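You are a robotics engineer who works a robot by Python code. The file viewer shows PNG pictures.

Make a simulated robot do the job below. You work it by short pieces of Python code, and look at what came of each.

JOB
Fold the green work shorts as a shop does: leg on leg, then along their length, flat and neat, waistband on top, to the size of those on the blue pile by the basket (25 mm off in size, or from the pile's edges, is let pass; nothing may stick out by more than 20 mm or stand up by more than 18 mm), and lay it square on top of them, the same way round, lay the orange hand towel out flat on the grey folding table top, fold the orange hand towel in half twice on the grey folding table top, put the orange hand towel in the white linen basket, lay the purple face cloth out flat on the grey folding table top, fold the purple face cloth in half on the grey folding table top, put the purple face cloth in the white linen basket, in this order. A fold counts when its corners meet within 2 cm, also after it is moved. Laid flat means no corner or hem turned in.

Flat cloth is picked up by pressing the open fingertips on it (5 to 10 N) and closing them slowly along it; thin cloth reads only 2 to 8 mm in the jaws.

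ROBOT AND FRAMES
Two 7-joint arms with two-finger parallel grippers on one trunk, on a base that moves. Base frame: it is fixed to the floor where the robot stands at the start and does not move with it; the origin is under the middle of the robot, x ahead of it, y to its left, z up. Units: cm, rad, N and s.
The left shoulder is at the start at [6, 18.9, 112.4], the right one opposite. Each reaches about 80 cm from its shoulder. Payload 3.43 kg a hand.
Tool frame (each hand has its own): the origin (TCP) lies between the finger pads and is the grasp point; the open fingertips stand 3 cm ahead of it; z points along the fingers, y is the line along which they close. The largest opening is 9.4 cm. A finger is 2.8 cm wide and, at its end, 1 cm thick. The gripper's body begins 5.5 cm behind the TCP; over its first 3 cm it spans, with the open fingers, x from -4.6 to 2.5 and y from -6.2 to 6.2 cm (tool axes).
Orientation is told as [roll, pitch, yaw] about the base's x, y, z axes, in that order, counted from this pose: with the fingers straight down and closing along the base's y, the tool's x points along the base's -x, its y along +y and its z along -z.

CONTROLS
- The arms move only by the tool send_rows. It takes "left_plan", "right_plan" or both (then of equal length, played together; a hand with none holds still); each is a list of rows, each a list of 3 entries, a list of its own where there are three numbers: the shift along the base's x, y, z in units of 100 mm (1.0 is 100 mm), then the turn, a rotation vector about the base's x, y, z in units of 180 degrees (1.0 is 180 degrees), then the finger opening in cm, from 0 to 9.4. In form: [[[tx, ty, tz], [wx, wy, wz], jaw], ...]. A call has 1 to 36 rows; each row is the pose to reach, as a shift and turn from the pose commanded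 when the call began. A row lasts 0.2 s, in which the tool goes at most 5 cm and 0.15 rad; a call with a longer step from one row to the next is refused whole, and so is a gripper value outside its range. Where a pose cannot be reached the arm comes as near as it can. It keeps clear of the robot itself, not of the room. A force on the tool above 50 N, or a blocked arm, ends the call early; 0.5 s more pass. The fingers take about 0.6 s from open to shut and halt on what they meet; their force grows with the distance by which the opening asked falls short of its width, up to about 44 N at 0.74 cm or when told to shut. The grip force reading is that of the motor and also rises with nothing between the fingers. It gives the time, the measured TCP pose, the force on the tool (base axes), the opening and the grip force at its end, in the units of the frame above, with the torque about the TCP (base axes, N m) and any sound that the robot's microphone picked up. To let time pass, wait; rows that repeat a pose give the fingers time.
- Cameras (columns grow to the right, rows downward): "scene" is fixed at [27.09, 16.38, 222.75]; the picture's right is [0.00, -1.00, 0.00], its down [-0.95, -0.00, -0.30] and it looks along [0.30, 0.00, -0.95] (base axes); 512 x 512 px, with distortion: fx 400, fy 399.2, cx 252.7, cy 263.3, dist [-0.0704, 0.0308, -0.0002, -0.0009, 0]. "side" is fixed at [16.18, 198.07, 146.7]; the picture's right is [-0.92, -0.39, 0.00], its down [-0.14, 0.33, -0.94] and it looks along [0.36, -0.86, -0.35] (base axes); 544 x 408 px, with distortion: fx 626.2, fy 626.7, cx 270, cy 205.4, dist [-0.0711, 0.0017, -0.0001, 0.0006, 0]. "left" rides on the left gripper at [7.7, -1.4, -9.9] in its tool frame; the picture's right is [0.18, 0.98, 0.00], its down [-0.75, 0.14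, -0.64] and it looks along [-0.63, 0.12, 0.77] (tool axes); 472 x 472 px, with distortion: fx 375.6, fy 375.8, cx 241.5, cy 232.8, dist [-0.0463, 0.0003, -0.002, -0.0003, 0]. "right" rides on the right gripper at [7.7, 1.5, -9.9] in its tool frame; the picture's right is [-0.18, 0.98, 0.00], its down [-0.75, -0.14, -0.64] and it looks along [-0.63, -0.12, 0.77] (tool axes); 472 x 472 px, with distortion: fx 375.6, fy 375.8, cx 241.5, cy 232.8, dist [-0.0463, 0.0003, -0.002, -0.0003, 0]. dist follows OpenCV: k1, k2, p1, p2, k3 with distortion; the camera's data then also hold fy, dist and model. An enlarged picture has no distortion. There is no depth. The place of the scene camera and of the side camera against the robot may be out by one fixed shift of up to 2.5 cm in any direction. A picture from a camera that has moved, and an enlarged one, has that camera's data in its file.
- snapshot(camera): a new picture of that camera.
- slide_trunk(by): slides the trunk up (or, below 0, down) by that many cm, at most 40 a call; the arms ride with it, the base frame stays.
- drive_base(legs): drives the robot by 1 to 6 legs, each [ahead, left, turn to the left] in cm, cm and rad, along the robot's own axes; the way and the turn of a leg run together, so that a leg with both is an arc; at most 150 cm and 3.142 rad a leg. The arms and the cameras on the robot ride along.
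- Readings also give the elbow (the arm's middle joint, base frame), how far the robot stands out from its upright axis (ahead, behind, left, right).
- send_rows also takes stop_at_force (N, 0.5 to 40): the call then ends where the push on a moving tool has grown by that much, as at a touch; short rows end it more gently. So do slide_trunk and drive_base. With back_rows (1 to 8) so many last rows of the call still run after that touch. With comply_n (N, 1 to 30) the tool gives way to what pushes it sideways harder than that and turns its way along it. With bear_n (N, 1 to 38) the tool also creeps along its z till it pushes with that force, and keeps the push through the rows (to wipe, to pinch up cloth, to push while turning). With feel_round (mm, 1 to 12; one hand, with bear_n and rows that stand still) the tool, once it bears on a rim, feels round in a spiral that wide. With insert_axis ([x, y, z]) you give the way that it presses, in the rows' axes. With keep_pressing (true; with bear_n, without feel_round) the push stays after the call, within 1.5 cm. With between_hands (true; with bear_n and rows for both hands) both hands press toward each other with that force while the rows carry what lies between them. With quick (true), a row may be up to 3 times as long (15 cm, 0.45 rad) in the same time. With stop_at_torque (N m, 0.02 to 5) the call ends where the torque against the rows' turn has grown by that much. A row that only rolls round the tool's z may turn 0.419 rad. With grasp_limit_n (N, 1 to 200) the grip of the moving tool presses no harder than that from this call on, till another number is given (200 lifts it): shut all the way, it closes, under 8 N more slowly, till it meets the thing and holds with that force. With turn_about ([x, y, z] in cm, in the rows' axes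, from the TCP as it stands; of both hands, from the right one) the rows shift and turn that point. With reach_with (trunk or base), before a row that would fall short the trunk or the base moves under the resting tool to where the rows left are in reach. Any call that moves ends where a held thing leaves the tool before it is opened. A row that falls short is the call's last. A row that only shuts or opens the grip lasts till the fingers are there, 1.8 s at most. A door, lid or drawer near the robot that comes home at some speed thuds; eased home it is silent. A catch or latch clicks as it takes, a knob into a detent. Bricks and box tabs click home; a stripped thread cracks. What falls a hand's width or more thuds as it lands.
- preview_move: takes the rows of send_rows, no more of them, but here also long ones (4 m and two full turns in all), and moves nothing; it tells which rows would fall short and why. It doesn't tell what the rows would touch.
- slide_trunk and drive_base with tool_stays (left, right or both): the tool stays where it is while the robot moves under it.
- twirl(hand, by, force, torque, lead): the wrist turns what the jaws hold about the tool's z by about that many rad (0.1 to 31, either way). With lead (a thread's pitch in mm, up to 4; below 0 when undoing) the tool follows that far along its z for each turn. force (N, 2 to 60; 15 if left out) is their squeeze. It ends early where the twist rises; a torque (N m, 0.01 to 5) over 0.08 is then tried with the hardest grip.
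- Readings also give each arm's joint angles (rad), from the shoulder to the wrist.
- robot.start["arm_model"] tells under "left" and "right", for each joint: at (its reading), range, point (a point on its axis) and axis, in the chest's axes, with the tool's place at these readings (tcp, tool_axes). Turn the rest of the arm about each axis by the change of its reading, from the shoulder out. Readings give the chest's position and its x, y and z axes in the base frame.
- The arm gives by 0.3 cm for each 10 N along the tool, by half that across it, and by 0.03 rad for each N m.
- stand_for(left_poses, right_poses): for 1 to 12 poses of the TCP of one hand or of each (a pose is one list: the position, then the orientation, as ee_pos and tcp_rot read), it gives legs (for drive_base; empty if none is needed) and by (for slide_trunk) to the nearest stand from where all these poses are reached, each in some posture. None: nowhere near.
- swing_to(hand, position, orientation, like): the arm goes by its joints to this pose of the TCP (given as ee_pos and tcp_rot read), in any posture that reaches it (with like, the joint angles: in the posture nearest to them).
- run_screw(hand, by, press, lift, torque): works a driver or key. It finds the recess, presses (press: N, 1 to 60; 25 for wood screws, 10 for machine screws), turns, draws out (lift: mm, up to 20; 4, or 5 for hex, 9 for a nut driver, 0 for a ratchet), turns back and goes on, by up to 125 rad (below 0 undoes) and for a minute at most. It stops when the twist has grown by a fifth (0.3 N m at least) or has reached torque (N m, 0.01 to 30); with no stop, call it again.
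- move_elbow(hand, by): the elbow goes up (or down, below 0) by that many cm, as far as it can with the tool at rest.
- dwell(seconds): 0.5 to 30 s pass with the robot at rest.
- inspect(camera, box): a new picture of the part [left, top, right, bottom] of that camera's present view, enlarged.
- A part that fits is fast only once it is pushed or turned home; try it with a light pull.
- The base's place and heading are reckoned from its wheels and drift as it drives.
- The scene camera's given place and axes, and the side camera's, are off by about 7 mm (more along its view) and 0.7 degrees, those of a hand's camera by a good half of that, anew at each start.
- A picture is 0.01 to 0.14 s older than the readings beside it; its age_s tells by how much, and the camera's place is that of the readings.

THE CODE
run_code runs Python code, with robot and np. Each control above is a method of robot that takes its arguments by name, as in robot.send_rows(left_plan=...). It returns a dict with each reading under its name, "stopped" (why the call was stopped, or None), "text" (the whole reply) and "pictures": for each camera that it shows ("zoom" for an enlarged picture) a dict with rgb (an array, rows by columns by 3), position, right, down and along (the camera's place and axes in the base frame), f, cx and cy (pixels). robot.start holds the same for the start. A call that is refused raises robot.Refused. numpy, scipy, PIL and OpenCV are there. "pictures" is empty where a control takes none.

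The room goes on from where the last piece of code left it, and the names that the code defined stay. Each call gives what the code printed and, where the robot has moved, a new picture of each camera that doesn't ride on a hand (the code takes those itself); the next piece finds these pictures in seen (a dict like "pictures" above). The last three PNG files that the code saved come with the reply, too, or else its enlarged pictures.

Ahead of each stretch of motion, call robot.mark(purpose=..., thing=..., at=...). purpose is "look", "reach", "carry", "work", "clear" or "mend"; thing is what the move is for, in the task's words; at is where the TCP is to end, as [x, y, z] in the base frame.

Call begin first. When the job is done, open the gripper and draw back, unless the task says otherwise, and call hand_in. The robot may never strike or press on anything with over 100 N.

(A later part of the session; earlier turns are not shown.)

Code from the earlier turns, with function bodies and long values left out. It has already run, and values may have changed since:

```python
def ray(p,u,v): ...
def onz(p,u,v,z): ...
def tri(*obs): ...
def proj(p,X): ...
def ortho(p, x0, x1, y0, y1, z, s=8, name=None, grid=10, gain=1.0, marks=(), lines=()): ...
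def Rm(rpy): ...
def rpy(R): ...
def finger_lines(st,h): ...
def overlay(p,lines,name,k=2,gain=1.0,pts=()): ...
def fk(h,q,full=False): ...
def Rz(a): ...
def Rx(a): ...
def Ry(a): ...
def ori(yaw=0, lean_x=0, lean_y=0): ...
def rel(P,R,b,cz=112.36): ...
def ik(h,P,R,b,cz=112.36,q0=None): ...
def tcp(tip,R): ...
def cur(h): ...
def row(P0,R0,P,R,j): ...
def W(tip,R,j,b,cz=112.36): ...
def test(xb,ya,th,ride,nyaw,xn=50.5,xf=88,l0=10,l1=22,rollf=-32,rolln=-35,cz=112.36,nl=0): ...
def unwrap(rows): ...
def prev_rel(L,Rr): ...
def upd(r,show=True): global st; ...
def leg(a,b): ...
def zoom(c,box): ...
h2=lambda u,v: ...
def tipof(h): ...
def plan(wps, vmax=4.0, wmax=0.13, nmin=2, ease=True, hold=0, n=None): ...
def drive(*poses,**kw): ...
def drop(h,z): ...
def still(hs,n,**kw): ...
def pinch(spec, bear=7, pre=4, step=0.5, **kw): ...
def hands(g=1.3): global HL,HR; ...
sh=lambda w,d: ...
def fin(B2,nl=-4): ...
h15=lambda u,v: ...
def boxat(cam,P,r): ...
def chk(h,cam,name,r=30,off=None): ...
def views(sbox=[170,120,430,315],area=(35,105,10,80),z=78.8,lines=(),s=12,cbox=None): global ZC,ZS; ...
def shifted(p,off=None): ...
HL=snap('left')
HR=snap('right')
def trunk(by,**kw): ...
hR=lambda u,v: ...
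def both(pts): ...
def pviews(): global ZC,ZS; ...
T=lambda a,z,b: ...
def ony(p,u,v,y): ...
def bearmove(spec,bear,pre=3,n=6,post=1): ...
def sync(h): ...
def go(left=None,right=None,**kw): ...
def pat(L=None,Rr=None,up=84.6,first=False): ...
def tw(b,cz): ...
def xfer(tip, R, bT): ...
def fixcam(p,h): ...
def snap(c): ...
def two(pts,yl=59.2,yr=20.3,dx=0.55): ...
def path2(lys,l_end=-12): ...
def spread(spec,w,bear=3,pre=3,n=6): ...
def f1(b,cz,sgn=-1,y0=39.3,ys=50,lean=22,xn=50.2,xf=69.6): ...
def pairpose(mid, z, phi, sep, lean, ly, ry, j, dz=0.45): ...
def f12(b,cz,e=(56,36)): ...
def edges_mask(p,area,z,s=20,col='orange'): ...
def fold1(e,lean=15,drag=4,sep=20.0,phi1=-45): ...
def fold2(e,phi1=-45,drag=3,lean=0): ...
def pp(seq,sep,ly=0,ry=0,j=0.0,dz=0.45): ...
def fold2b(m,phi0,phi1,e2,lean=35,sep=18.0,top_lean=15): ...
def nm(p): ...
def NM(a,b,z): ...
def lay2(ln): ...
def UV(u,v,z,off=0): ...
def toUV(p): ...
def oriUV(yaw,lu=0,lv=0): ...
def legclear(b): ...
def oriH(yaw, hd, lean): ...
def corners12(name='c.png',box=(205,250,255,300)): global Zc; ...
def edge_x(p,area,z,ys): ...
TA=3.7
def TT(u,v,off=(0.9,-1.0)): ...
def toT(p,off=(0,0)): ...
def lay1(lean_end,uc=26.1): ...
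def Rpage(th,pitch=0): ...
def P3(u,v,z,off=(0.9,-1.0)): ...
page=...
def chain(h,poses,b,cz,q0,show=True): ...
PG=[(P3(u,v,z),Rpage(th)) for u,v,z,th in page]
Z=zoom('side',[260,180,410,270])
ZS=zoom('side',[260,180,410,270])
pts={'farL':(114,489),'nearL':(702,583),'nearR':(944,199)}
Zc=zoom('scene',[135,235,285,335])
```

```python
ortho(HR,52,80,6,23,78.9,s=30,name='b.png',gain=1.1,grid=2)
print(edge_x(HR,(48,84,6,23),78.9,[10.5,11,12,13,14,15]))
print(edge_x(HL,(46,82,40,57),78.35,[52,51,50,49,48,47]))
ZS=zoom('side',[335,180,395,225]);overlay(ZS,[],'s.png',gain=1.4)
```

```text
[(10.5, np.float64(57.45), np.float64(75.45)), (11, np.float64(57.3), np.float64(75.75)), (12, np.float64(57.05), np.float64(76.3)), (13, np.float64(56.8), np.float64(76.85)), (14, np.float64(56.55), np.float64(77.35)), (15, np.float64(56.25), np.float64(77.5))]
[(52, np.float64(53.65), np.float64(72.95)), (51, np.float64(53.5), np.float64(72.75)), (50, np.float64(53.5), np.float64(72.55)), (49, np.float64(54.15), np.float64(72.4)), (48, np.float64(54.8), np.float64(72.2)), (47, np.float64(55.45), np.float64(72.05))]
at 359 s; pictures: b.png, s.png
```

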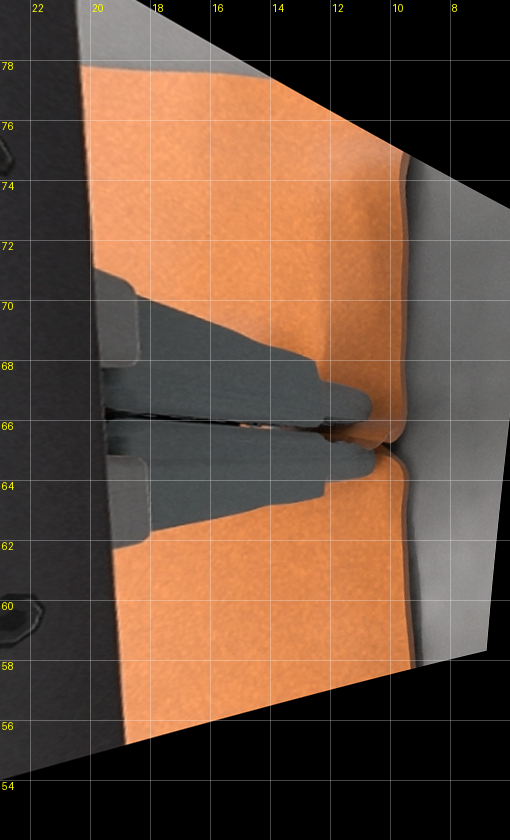

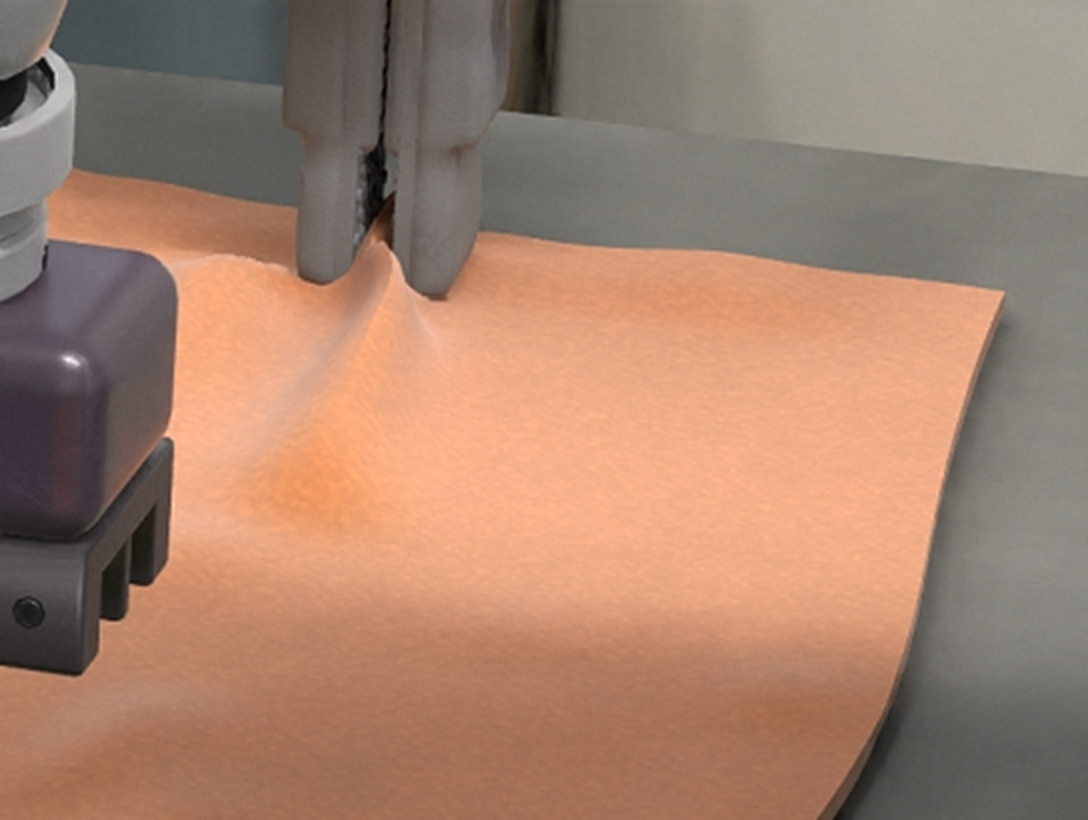

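```python
robot.mark(purpose='mend',thing='orange hand towel',at=[64.0,50.55,81.3])
r=go(left=[((63.41,50.55,78.95),ori(91),1.2),((63.9,50.55,79.1),ori(91),3.6),((64.0,50.55,78.7),ori(91),3.6)],n=6,ease=False)
r=pinch({'left':(0,0,0)},bear=7,pre=3,grasp_limit_n=200)
ZS=zoom('side',[260,180,410,270]);overlay(ZS,[],'s.png',gain=1.4)
Zc=zoom('scene',[135,235,285,335]);ortho(Zc,45,82,5,60,78.8,s=18,name='t.png',gain=1.25,grid=2)
print(edge_x(Zc,(45,82,5,60),78.8,[53,52,51,50,45,40,30,20,18]))
```

```text
t 360.6 stopped: None base [13.2, 27.91, 0.083] cz [13.26, 28.21, 123.06]
  left tip [63.88 50.64 78.77] rot [0.004, -0.002, 1.59] F [0.3, 0.4, 0.3] jaw 3.64 grip 0.0
  right tip [65.43 11.99 78.71] rot [-0.007, 0.005, 1.641] F [0.1, -0.4, 7.7] jaw 0.57 grip 9.7
  extra {"left joints allow a turn about the tool's z of": [4.538, -1.396]}
t 370.0 stopped: None base [13.2, 27.91, 0.083] cz [13.16, 28.19, 123.04]
  left tip [64.01 50.55 78.26] rot [0.004, -0.002, 1.59] F [0.3, 0.3, 7.7] jaw 0.55 grip 8.0
  right tip [65.43 11.99 78.72] rot [-0.009, 0.005, 1.641] F [0.9, 0.2, 7.3] jaw 0.57 grip 10.0
  extra {'left_mean force': [0.14, 0.15, 6.59], 'right_mean force': [0.58, 0.11, 7.45], "left joints allow a turn about the tool's z of": [4.538, -1.396]}
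[(53, np.float64(52.9), np.float64(74.85)), (52, np.float64(52.8), np.float64(74.9)), (51, np.float64(52.7), np.float64(74.95)), (50, np.float64(52.6), np.float64(75.05)), (45, np.float64(52.0), np.float64(75.7)), (40, np.float64(51.45), np.float64(76.1)), (30, np.float64(51.5), np.float64(76.65)), (20, np.float64(53.05), np.float64(76.4)), (18, np.float64(53.3), np.float64(76.3))]
at 370 s; pictures: scene, side, s.png, t.png
```

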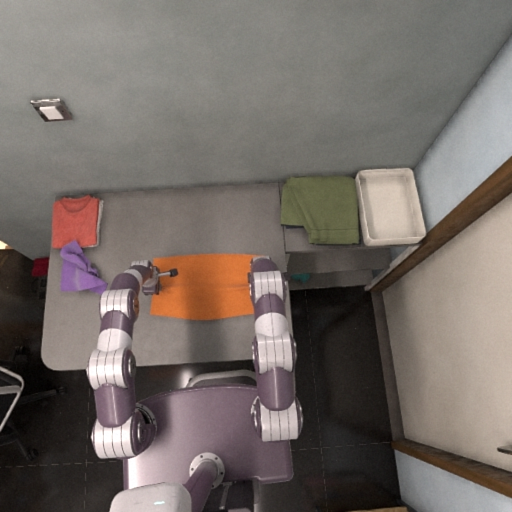

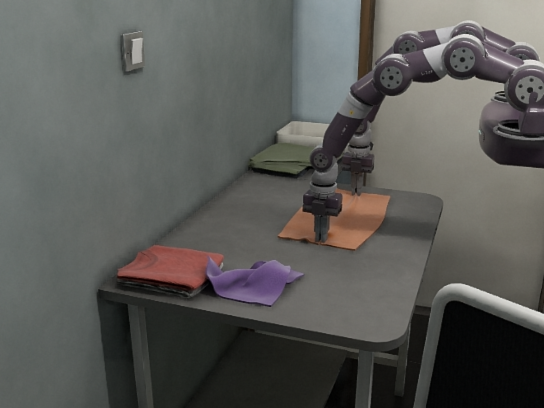

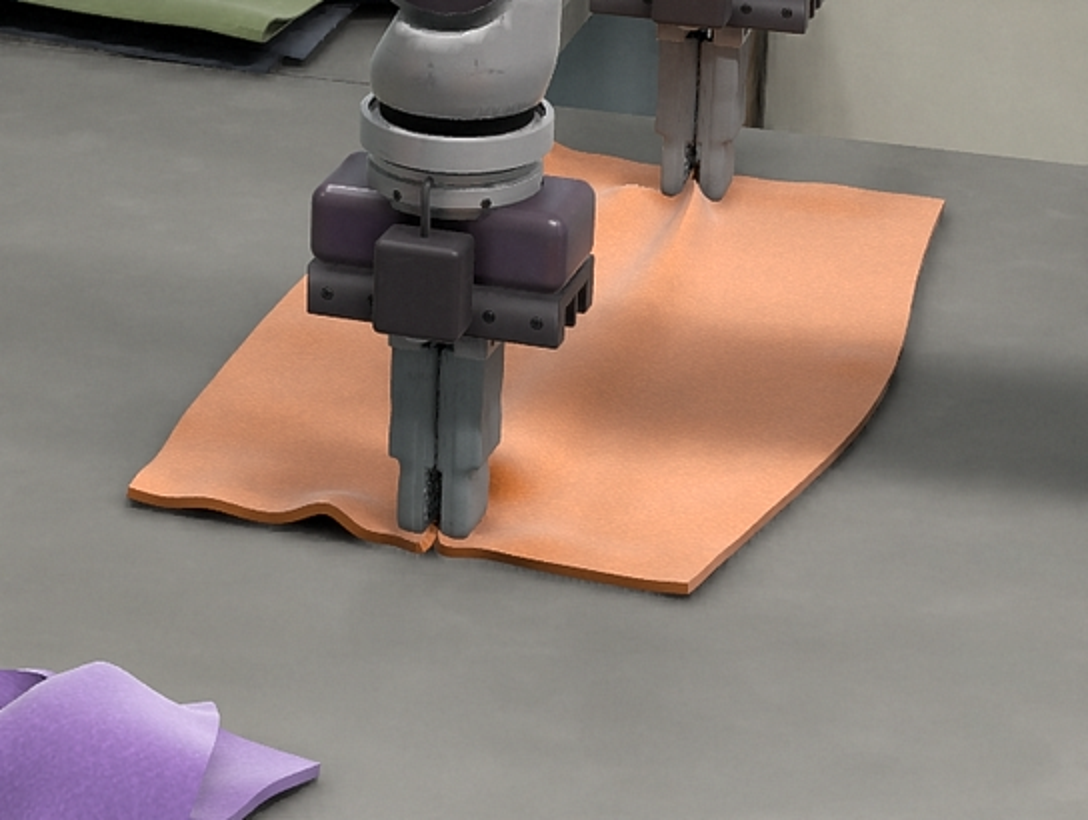

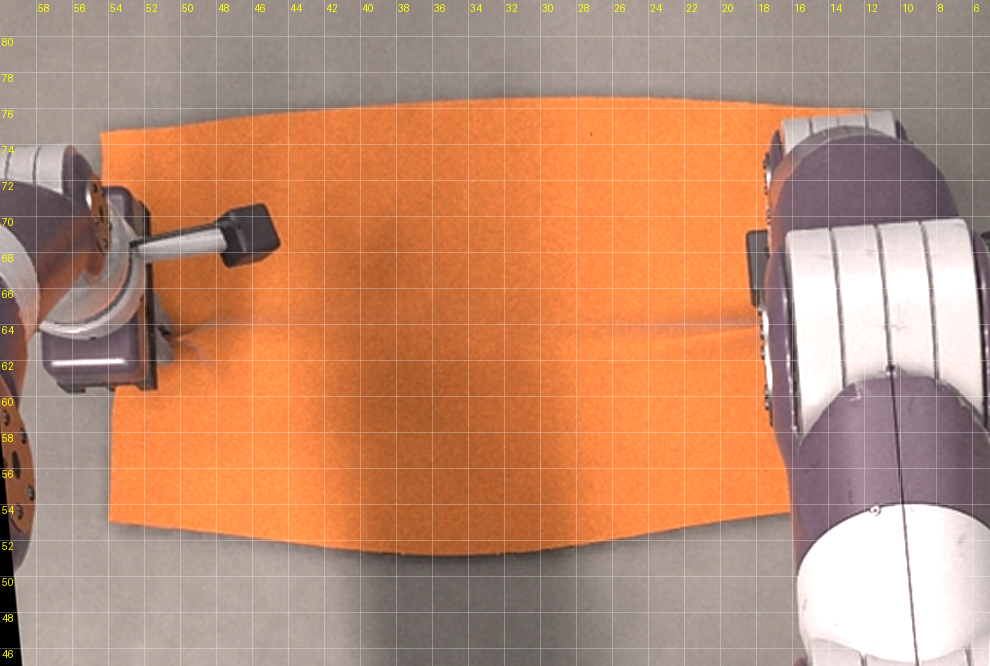

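```python
ZS=zoom('side',[300,222,340,252]);overlay(ZS,[],'s.png',gain=1.4)
Z2=zoom('left',[170,90,330,250]);overlay(Z2,[],'a.png',gain=1.4)
print(r['text'][:1500])
```

```text
time: 370.0
left_ee_pos: [64.02, 50.54, 81.26]
left_tcp_rot: [0.004, -0.002, 1.59]
left_ft_force: [0.3, 0.3, 7.7]
left_mean force: [0.14, 0.15, 6.59]
left_wrist_torque: [-0.08, 0.04, 0.03]
left_gripper_width: 0.55
left_grip_force: 8.0
left_joint angles: [-0.017, 1.21, 0.461, 0.958, -0.003, 0.515, 1.529]
left_elbow: [47.71, 49.51, 123.71]
right_ee_pos: [65.4, 12.0, 81.72]
right_tcp_rot: [-0.009, 0.005, 1.641]
right_ft_force: [0.9, 0.2, 7.3]
right_mean force: [0.58, 0.11, 7.45]
right_wrist_torque: [-0.04, -0.04, 0.0]
right_gripper_width: 0.57
right_grip_force: 10.0
right_joint angles: [0.033, 1.196, 0.356, 1.183, -0.012, 0.398, -1.58]
right_elbow: [51.21, 11.42, 125.8]
left joints allow a turn about the tool's z of: [4.538, -1.396]
trunk travel left (down, up): [-80.3, 18.7]
robot x, y, heading: [13.2, 27.91, 0.083]
stands out: [58.0, 26.0, 26.0, 31.0]
chest position: [13.16, 28.19, 123.04]
chest axes: [[0.9966, 0.082, -0.0013], [-0.082, 0.9966, 0.0001], [0.0013, 0.0, 1.0]]
at 370 s; pictures: s.png, a.png
```

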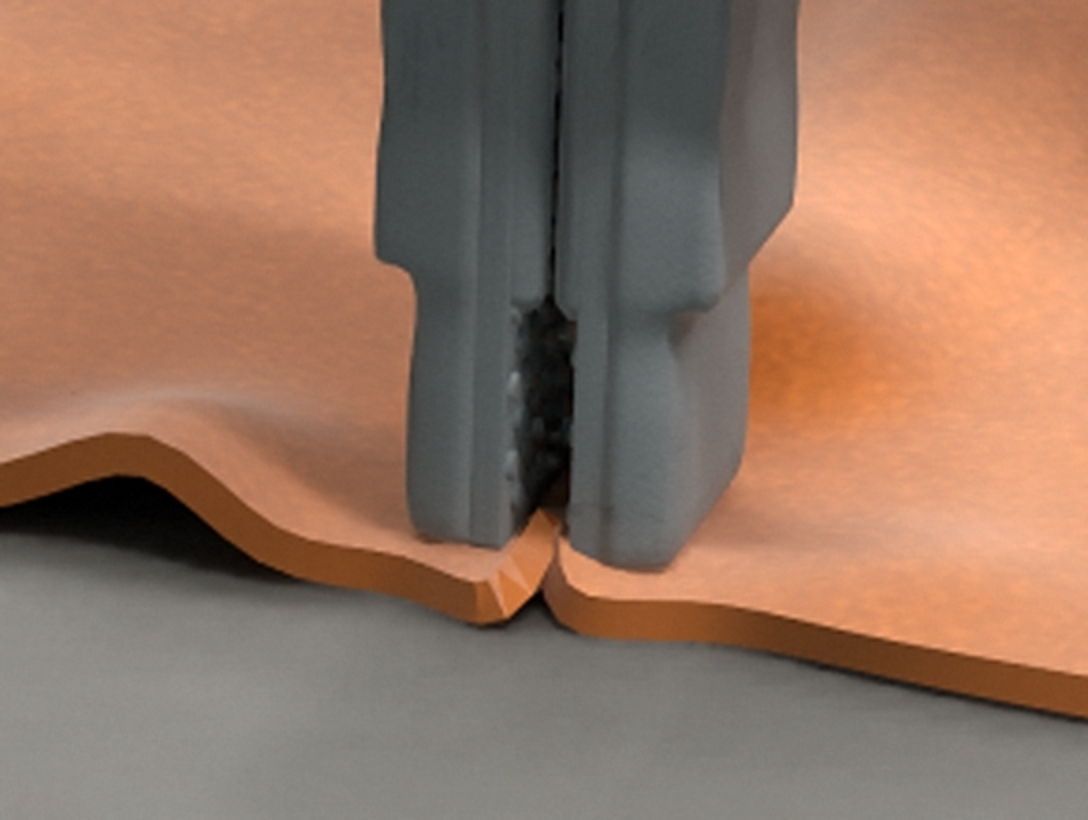

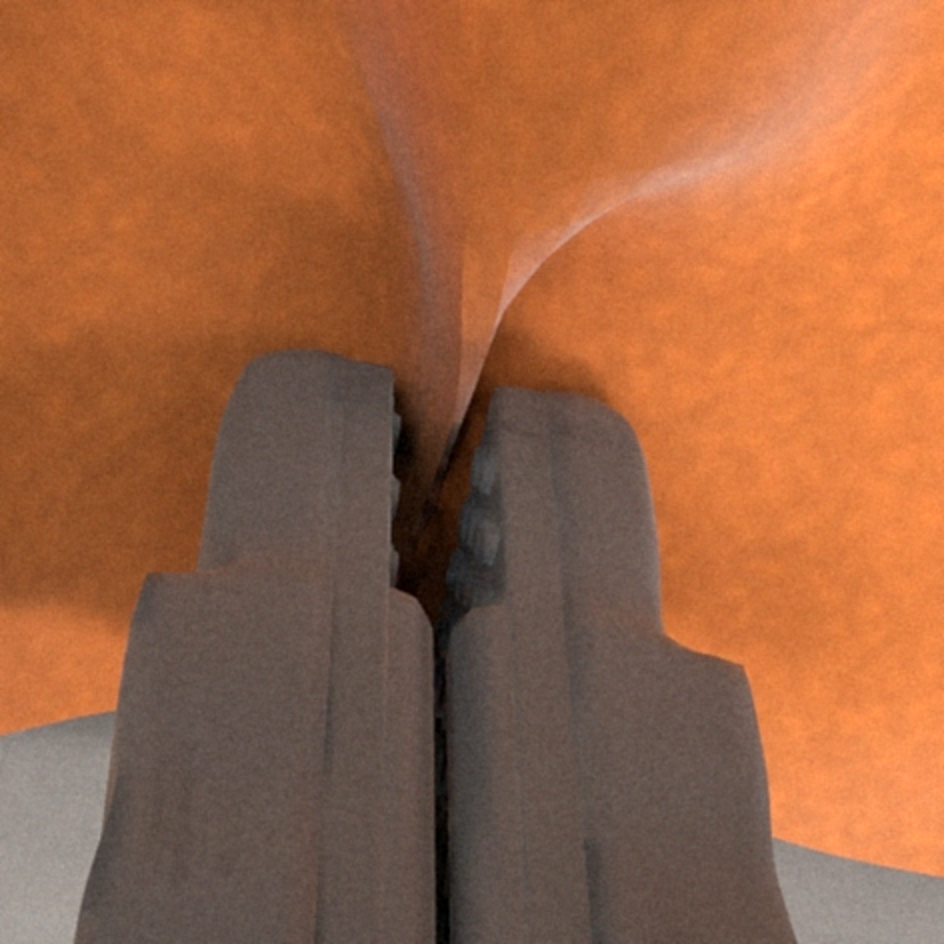

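```python
rows=[[[0,0,0],[0,0,0],j] for j in (1.25,0.0,0.0,0.0)]
r=robot.send_rows(left_plan=rows,right_plan=rows);upd(r)
ZS=zoom('side',[300,180,375,252]);overlay(ZS,[],'s.png',gain=1.4)
```

```text
t 377.2 stopped: None base [13.2, 27.91, 0.083] cz [13.27, 28.19, 123.08]
  left tip [64.16 50.51 78.36] rot [0.009, -0.001, 1.59] F [0.3, 0.3, 1.7] jaw 0.39 grip 16.2
  right tip [65.48 12.01 78.8 ] rot [-0.002, 0.003, 1.641] F [0.1, 0.5, 1.3] jaw 0.55 grip 10.6
  extra {'left_mean force': [0.23, 0.17, 1.56], 'right_mean force': [0.15, 0.39, 1.08], "left joints allow a turn about the tool's z of": [4.538, -1.396], "right joints allow a turn about the tool's z of": [4.538, -1.396]}
at 377 s; pictures: scene, side, s.png
```

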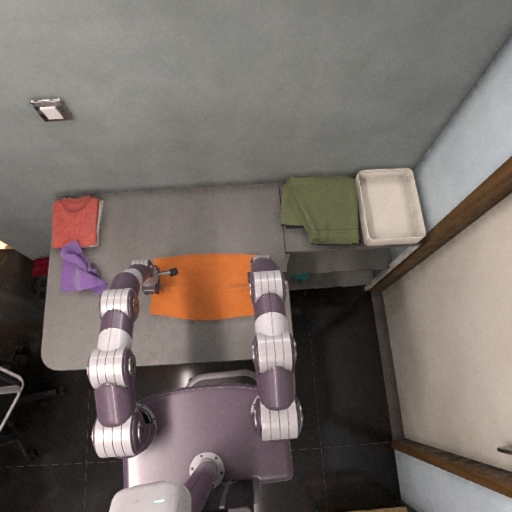

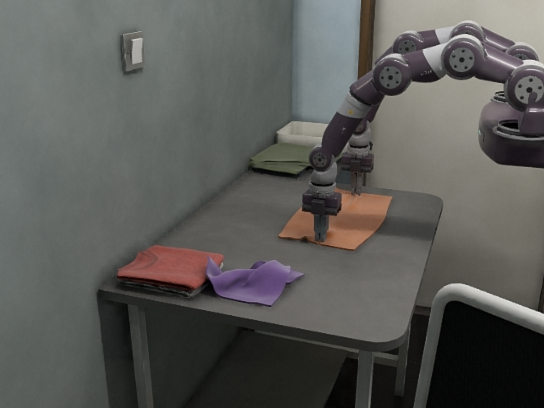

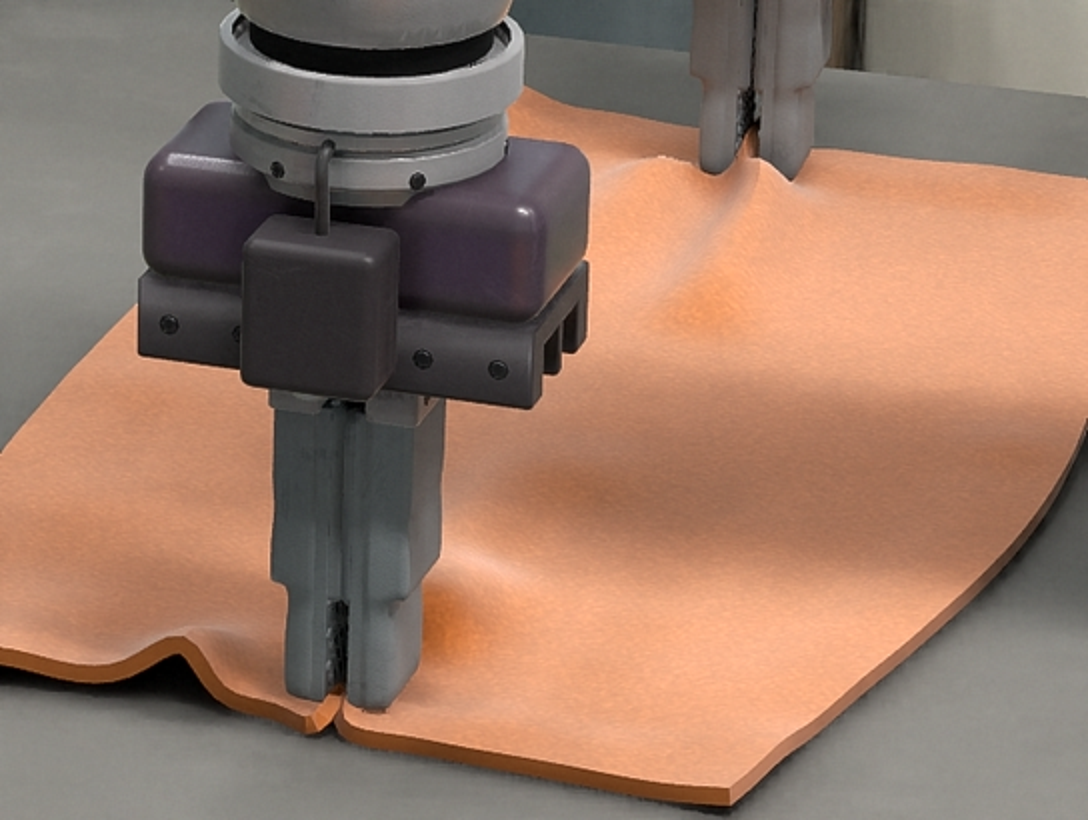

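```python
print(r['text'][:200])
robot.mark(purpose='mend',thing='orange hand towel',at=[64.0,50.55,91])
sync('left');sync('right')
r=go(left=[((64.1,50.55,78.8),ori(91),1.6),((64.1,50.55,80.5),ori(91),4),((64.1,50.55,88),ori(91),5.6)],right=[((65.45,12,79.25),ori(94),1.6),((65.45,12,81),ori(94),4),((65.45,12,88.5),ori(94),5.6)],vmax=2.0,grasp_limit_n=200)
print(r['text'][-600:])
views(sbox=[260,180,410,270],area=(45,82,5,60),z=78.8,s=18)
hands()
```

```text
time: 377.2
left_ee_pos: [64.19, 50.51, 81.36]
left_tcp_rot: [0.009, -0.001, 1.59]
left_ft_force: [0.3, 0.3, 1.7]
left_mean force: [0.23, 0.17, 1.56]
left_wrist_torque: [-0.08, 0.01, 0.0]
left_gripper
t 379.4 stopped: None base [13.2, 27.91, 0.083] cz [13.28, 28.19, 123.08]
  left tip [63.88 50.64 87.56] rot [-0.007, -0.002, 1.585] F [0.5, 0.3, 0.4] jaw 5.69 grip 0.1
  right tip [65.3  11.92 88.11] rot [-0.004, 0.003, 1.641] F [0.3, 0.1, -0.2] jaw 5.46 grip 0.1
  extra {"left joints allow a turn about the tool's z of": [4.538, -1.396], "right joints allow a turn about the tool's z of": [4.538, -1.396]}
ht_ft_force: [0.3, 0.1, -0.2]
right_wrist_torque: [-0.01, 0.04, 0.0]
right_gripper_width: 5.46
right_grip_force: 0.1
right_joint angles: [0.035, 0.913, 0.365, 1.379, -0.007, 0.48, -1.587]
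right_elbow: [49.2, 11.2, 134.09]
left joints allow a turn about the tool's z of: [4.538, -1.396]
right joints allow a turn about the tool's z of: [4.538, -1.396]
trunk travel left (down, up): [-80.3, 18.7]
robot x, y, heading: [13.2, 27.91, 0.083]
stands out: [58.0, 26.0, 26.0, 31.0]
chest position: [13.28, 28.19, 123.08]
chest axes: [[0.9966, 0.082, -0.0025], [-0.082, 0.9966, 0.0001], [0.0025, 0.0001, 1.0]]
at 379 s; pictures: scene, side, s.png, t.png, hands.png
```

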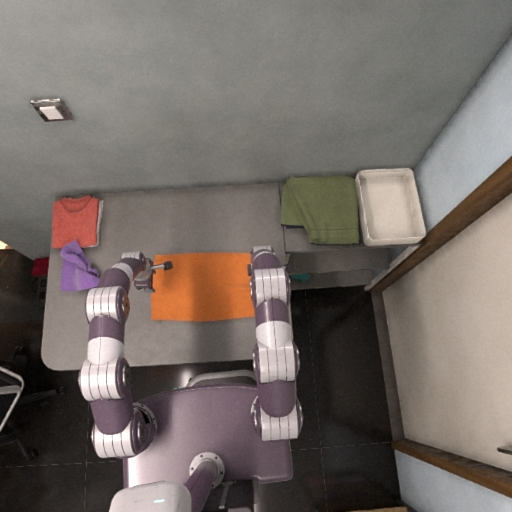

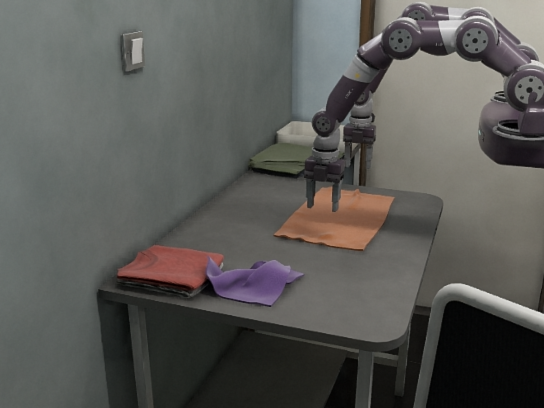

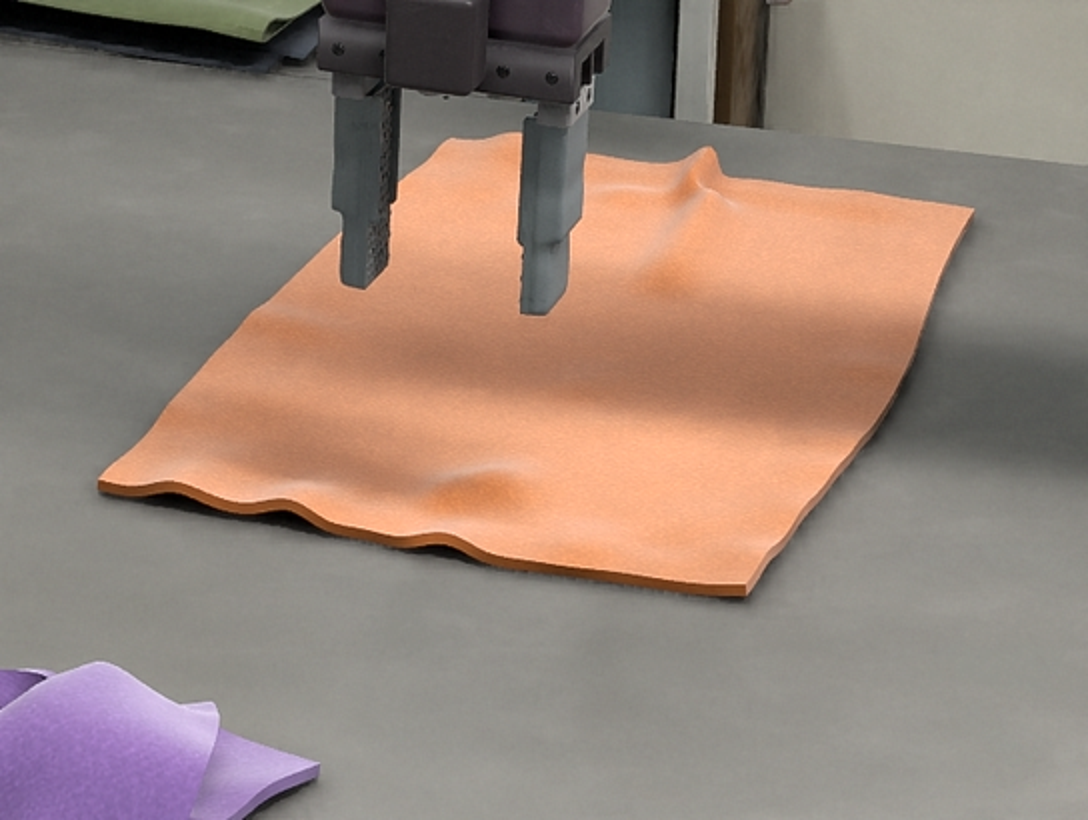

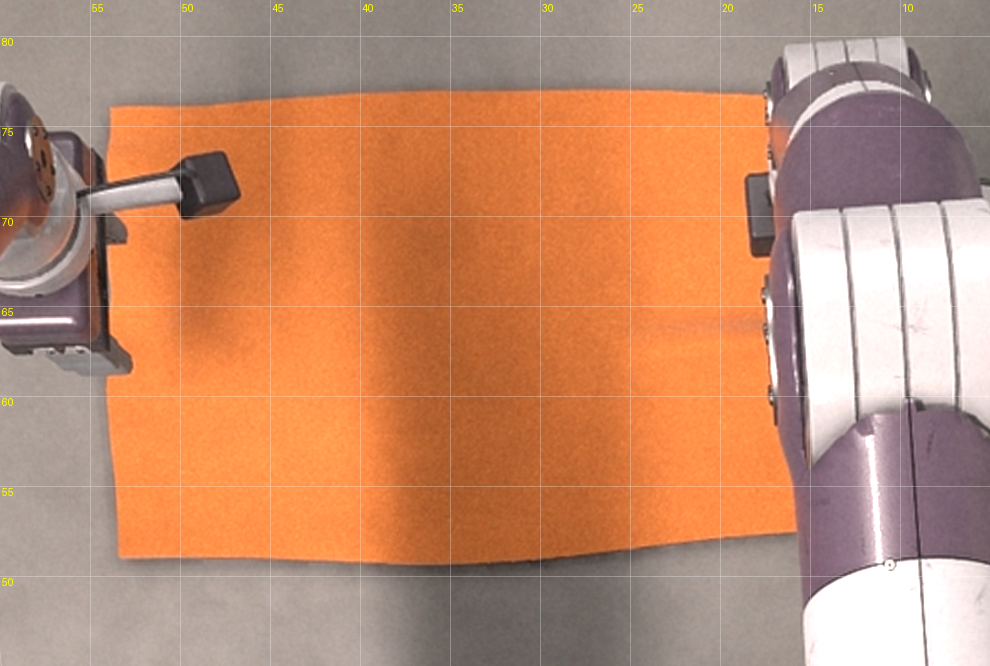

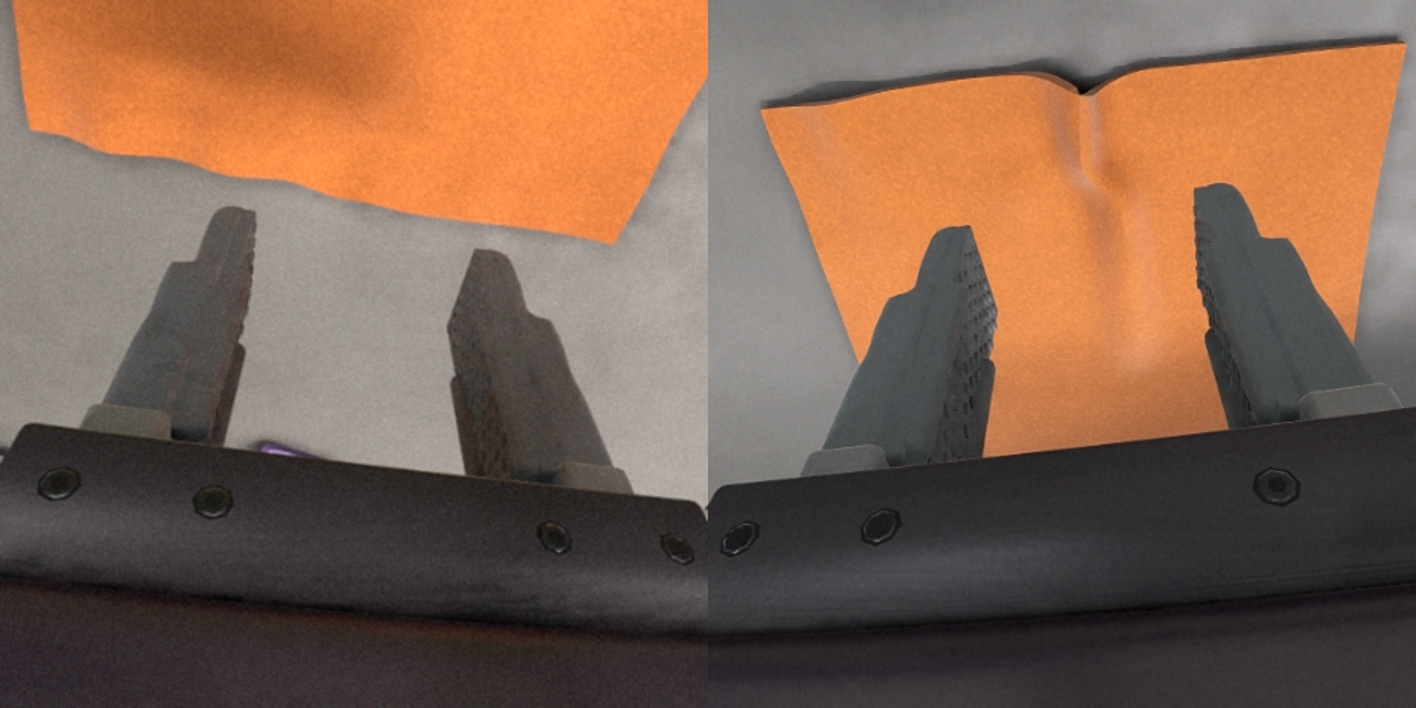

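```python
print(edge_x(HL,(46,82,40,57),78.35,[52,51,50,49]))
print(edge_x(HR,(48,84,6,23),78.9,[10.5,11,12,13,14,15]))
print(edge_x(ZC,(45,82,5,60),78.8,[53,52,51,50,45,40,30,20,18]))
ortho(HR,48,84,6,23,78.9,s=30,name='b.png',gain=1.1,grid=2)
# left hem profile from the side camera (top edge of the hem), on the plane y=53.9
hem=[(98,481),(130,487),(150,484),(172,481),(195,489),(220,501),(245,505),(262,501),(285,498),(305,508),(330,524),(370,533),(400,537),(420,534),(440,532),(462,542),(485,555),(540,564),(620,574),(700,582),(747,585)]
def ony(p,u,v,y):
    d=np.array(p['along'])+np.array(p['right'])*(u-p['cx'])/p['f']+np.array(p['down'])*(v-p['cy'])/p['f'];o=np.array(p['position']);return o+d*(y-o[1])/d[1]
H=np.array([ony(ZS,u/2,v/2,53.7) for u,v in hem]);sL=np.r_[0,np.cumsum(np.linalg.norm(np.diff(H,axis=0),axis=1))]
print(np.c_[H[:,0],H[:,2],sL])
```

```text
[(52, np.float64(52.1), np.float64(77.0)), (51, np.float64(52.05), np.float64(77.0)), (50, np.float64(52.05), np.float64(76.95)), (49, np.float64(52.05), np.float64(76.9))]
[(10.5, np.float64(53.35), np.float64(77.8)), (11, np.float64(53.35), np.float64(77.85)), (12, np.float64(53.35), np.float64(77.8)), (13, np.float64(53.35), np.float64(77.8)), (14, np.float64(53.3), np.float64(77.85)), (15, np.float64(53.3), np.float64(77.95))]
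[(53, np.float64(51.0), np.float64(76.15)), (52, np.float64(51.0), np.float64(76.15)), (51, np.float64(51.05), np.float64(76.15)), (50, np.float64(51.05), np.float64(76.1)), (45, np.float64(50.95), np.float64(76.5)), (40, np.float64(50.75), np.float64(76.85)), (30, np.float64(51.0), np.float64(77.0)), (20, np.float64(52.1), np.float64(76.85)), (18, np.float64(52.3), np.float64(76.8))]
[[76.27 78.85  0.  ]
 [74.97 78.83  1.3 ]
 [74.16 79.09  2.15]
 [73.28 79.36  3.07]
 [72.35 79.19  4.01]
 [71.35 78.88  5.07]
 [70.36 78.88  6.06]
 [69.69 79.16  6.79]
 [68.78 79.44  7.73]
 [67.99 79.17  8.57]
 [67.   78.7   9.67]
 [65.43 78.61 11.23]
 [64.27 78.65 12.4 ]
 [63.51 78.9  13.2 ]
 [62.74 79.12 14.  ]
 [61.89 78.87 14.88]
 [61.   78.5  15.85]
 [58.91 78.52 17.94]
 [55.91 78.65 20.94]
 [52.96 78.87 23.9 ]
 [51.24 79.06 25.62]]
at 379 s; pictures: b.png
```

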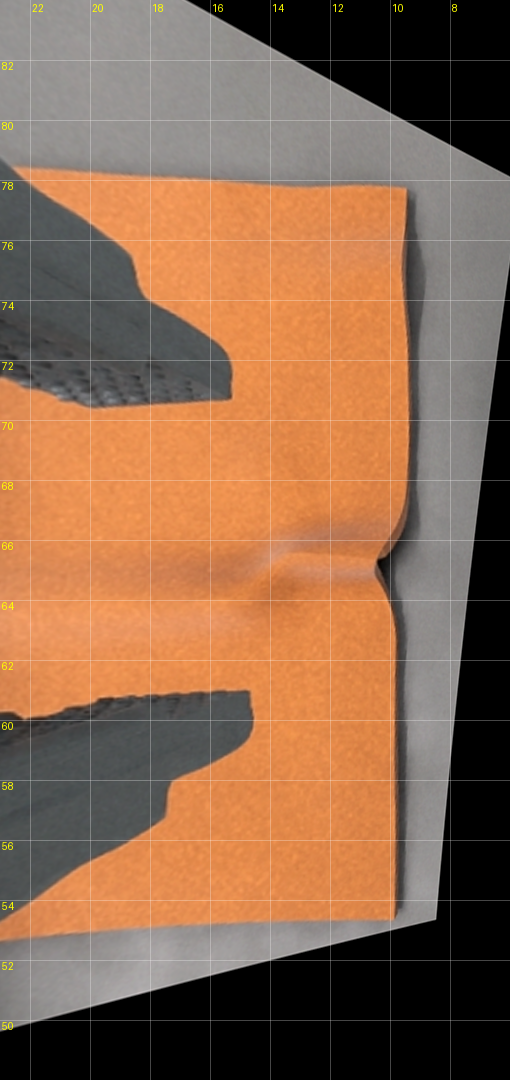

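```python
robot.mark(purpose='reach',thing='orange hand towel',at=[64.25,50.5,81.3])
r=go(left=[((64.25,50.45,81.5),ori(91),5.6),((64.25,50.45,78.7),ori(91),5.6)],right=[((65.0,12.1,82),ori(91),5.6),((65.0,12.1,79.2),ori(91),5.6)],vmax=2.5)
r=pinch({'left':(0,0,0),'right':(0,0,0)},bear=8,pre=4,step=0.7)
hands()
ZS=zoom('side',[260,180,410,270]);overlay(ZS,[],'s.png',gain=1.4)
Zc=zoom('scene',[135,235,285,335]);ortho(Zc,45,82,5,60,78.8,s=18,name='t.png',gain=1.25,grid=2)
print(edge_x(Zc,(45,82,5,60),78.8,[53,52,51,50,45,40,30,20,18]))
print(edge_x(HR,(48,84,6,23),78.9,[10.5,11,12,13,14,15,16]))
print(edge_x(HL,(46,82,40,57),78.35,[52,51,50,49,48,47]))
```

```text
t 381.0 stopped: None base [13.2, 27.91, 0.083] cz [13.29, 28.19, 123.08]
  left tip [64.21 50.43 78.66] rot [-0.003, -0.002, 1.585] F [0.3, 0.6, 0.0] jaw 5.69 grip 0.1
  right tip [64.97 12.09 79.18] rot [0.005, -0.007, 1.593] F [0.0, 0.3, 0.1] jaw 5.46 grip 0.0
  extra {"left joints allow a turn about the tool's z of": [4.538, -1.396], "right joints allow a turn about the tool's z of": [4.538, -1.396]}
t 389.1 stopped: None base [13.2, 27.91, 0.083] cz [13.12, 28.19, 123.06]
  left tip [64.28 50.46 78.23] rot [0.0, -0.002, 1.586] F [-0.2, 0.2, 8.4] jaw 0.83 grip 10.9
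  right tip [65.04 12.14 78.68] rot [0.005, -0.005, 1.592] F [-0.9, 0.0, 7.8] jaw 0.65 grip 28.9
  extra {'left_mean force': [-0.51, 0.21, 7.47], 'right_mean force': [-0.4, 0.04, 7.34], "left joints allow a turn about the tool's z of": [4.538, -1.396], "right joints allow a turn about the tool's z of": [4.538, -1.396]}
[(53, np.float64(53.3), np.float64(74.3)), (52, np.float64(53.25), np.float64(74.35)), (51, np.float64(53.25), np.float64(74.4)), (50, np.float64(53.2), np.float64(74.45)), (45, np.float64(52.95), np.float64(75.0)), (40, np.float64(52.55), np.float64(75.65)), (30, np.float64(52.5), np.float64(76.15)), (20, np.float64(54.1), np.float64(75.3)), (18, np.float64(54.4), np.float64(75.1))]
[(10.5, np.float64(57.1), np.float64(75.15)), (11, np.float64(57.0), np.float64(75.45)), (12, np.float64(56.8), np.float64(75.75)), (13, np.float64(56.55), np.float64(75.85)), (14, np.float64(56.35), np.float64(76.0)), (15, np.float64(56.15), np.float64(76.15)), (16, np.float64(55.9), np.float64(76.3))]
[(52, np.float64(54.45), np.float64(73.8)), (51, np.float64(54.35), np.float64(73.65)), (50, np.float64(54.35), np.float64(73.45)), (49, np.float64(54.95), np.float64(73.25)), (48, np.float64(55.6), np.float64(73.05)), (47, np.float64(56.25), np.float64(72.9))]
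at 389 s; pictures: scene, side, hands.png, s.png, t.png
```

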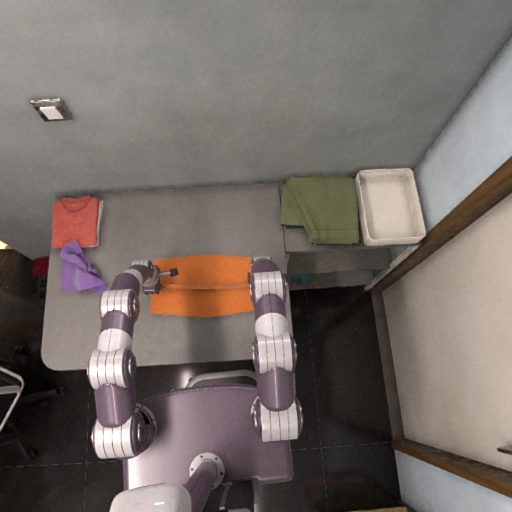

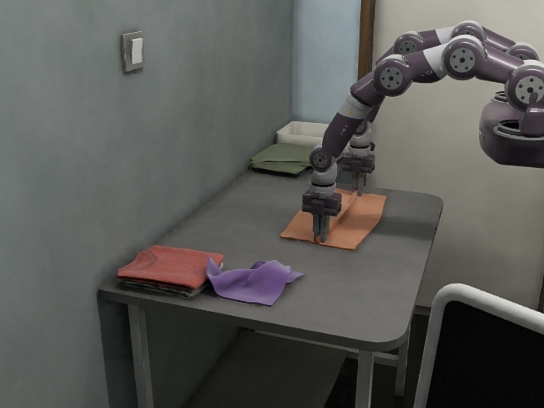

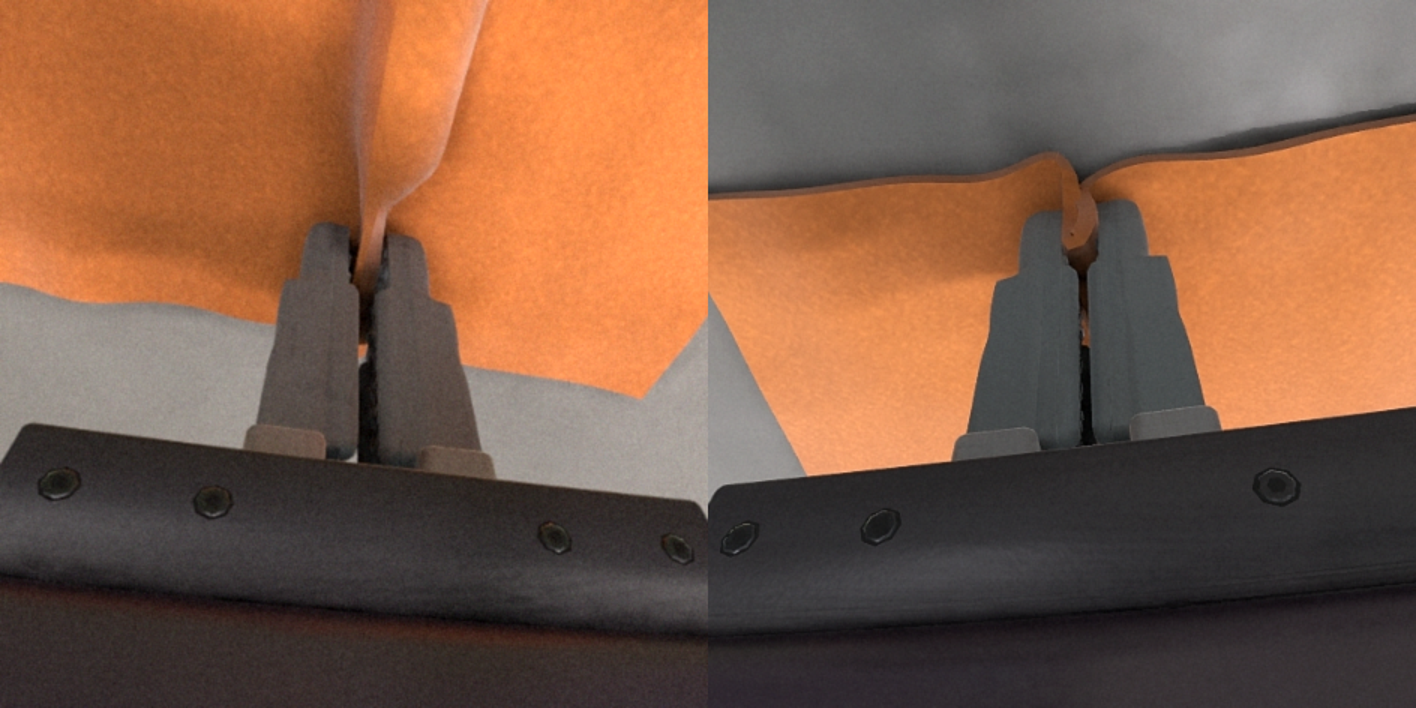

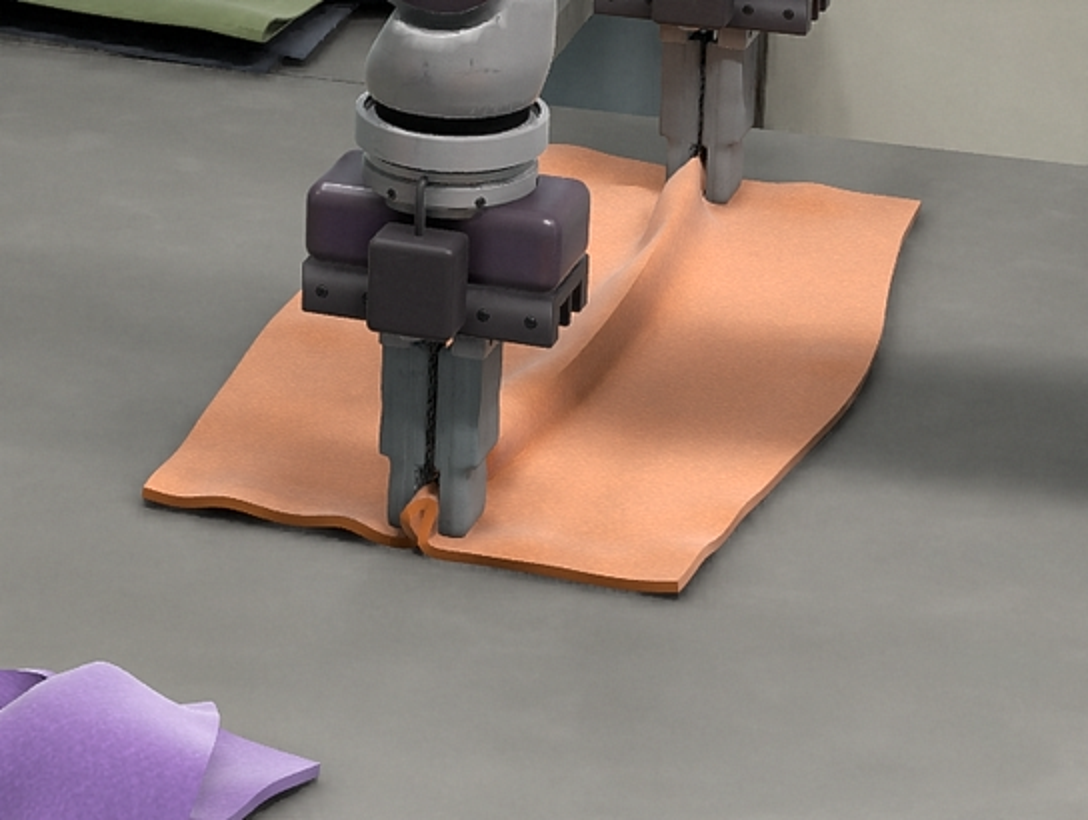

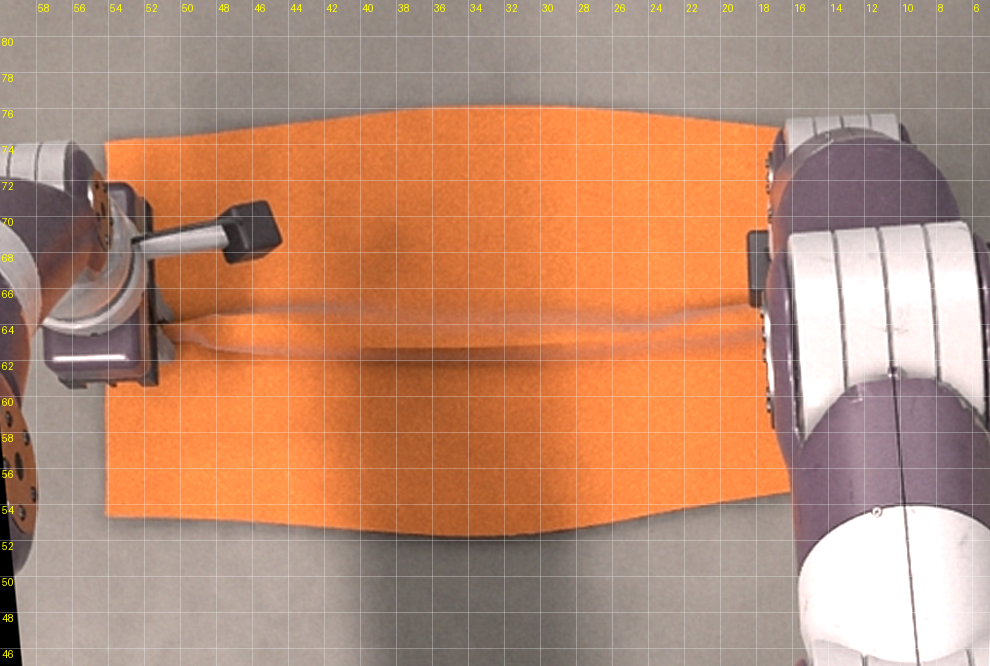

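```python
robot.mark(purpose='work',thing='orange hand towel',at=[*TT(45.5,11),82])
tl,tr=tipof('left'),tipof('right');mid=(tl+tr)[:2]/2;ph=np.degrees(np.arctan2(*(tr-tl)[1::-1]));print(mid,ph,toT(mid,(0.9,-1)))
seq=[(mid,82,ph,0),(mid+[-1.5,0],90.5,ph+0.5,0),(TT(27,14),92.5,-90+TA,0),(TT(26.2,0.3),91,-90+TA,0)]
L,R_=pp(seq,38.55,180,180)
r=go(left=L,right=R_,vmax=2.2)
hands()
ZS=zoom('side',[370,140,480,260]);overlay(ZS,[],'s.png',gain=1.4)
```

```text
[64.66 31.3 ] -88.8564045062242 [28.89 27.38]
t 394.4 stopped: None base [13.2, 27.91, 0.083] cz [13.13, 28.18, 123.32]
  left tip [36.48 46.05 91.07] rot [0.004, 0.0, 1.639] F [0.3, 0.2, -0.3] jaw 0.7 grip 5.2
  right tip [38.98  7.64 91.36] rot [0.0, 0.004, 1.634] F [0.5, 0.3, -0.2] jaw 0.6 grip 27.6
  extra {"left joints allow a turn about the tool's z of": [1.047, -3.84], "right joints allow a turn about the tool's z of": [1.222, -1.222]}
at 395 s; pictures: scene, side, hands.png, s.png
```

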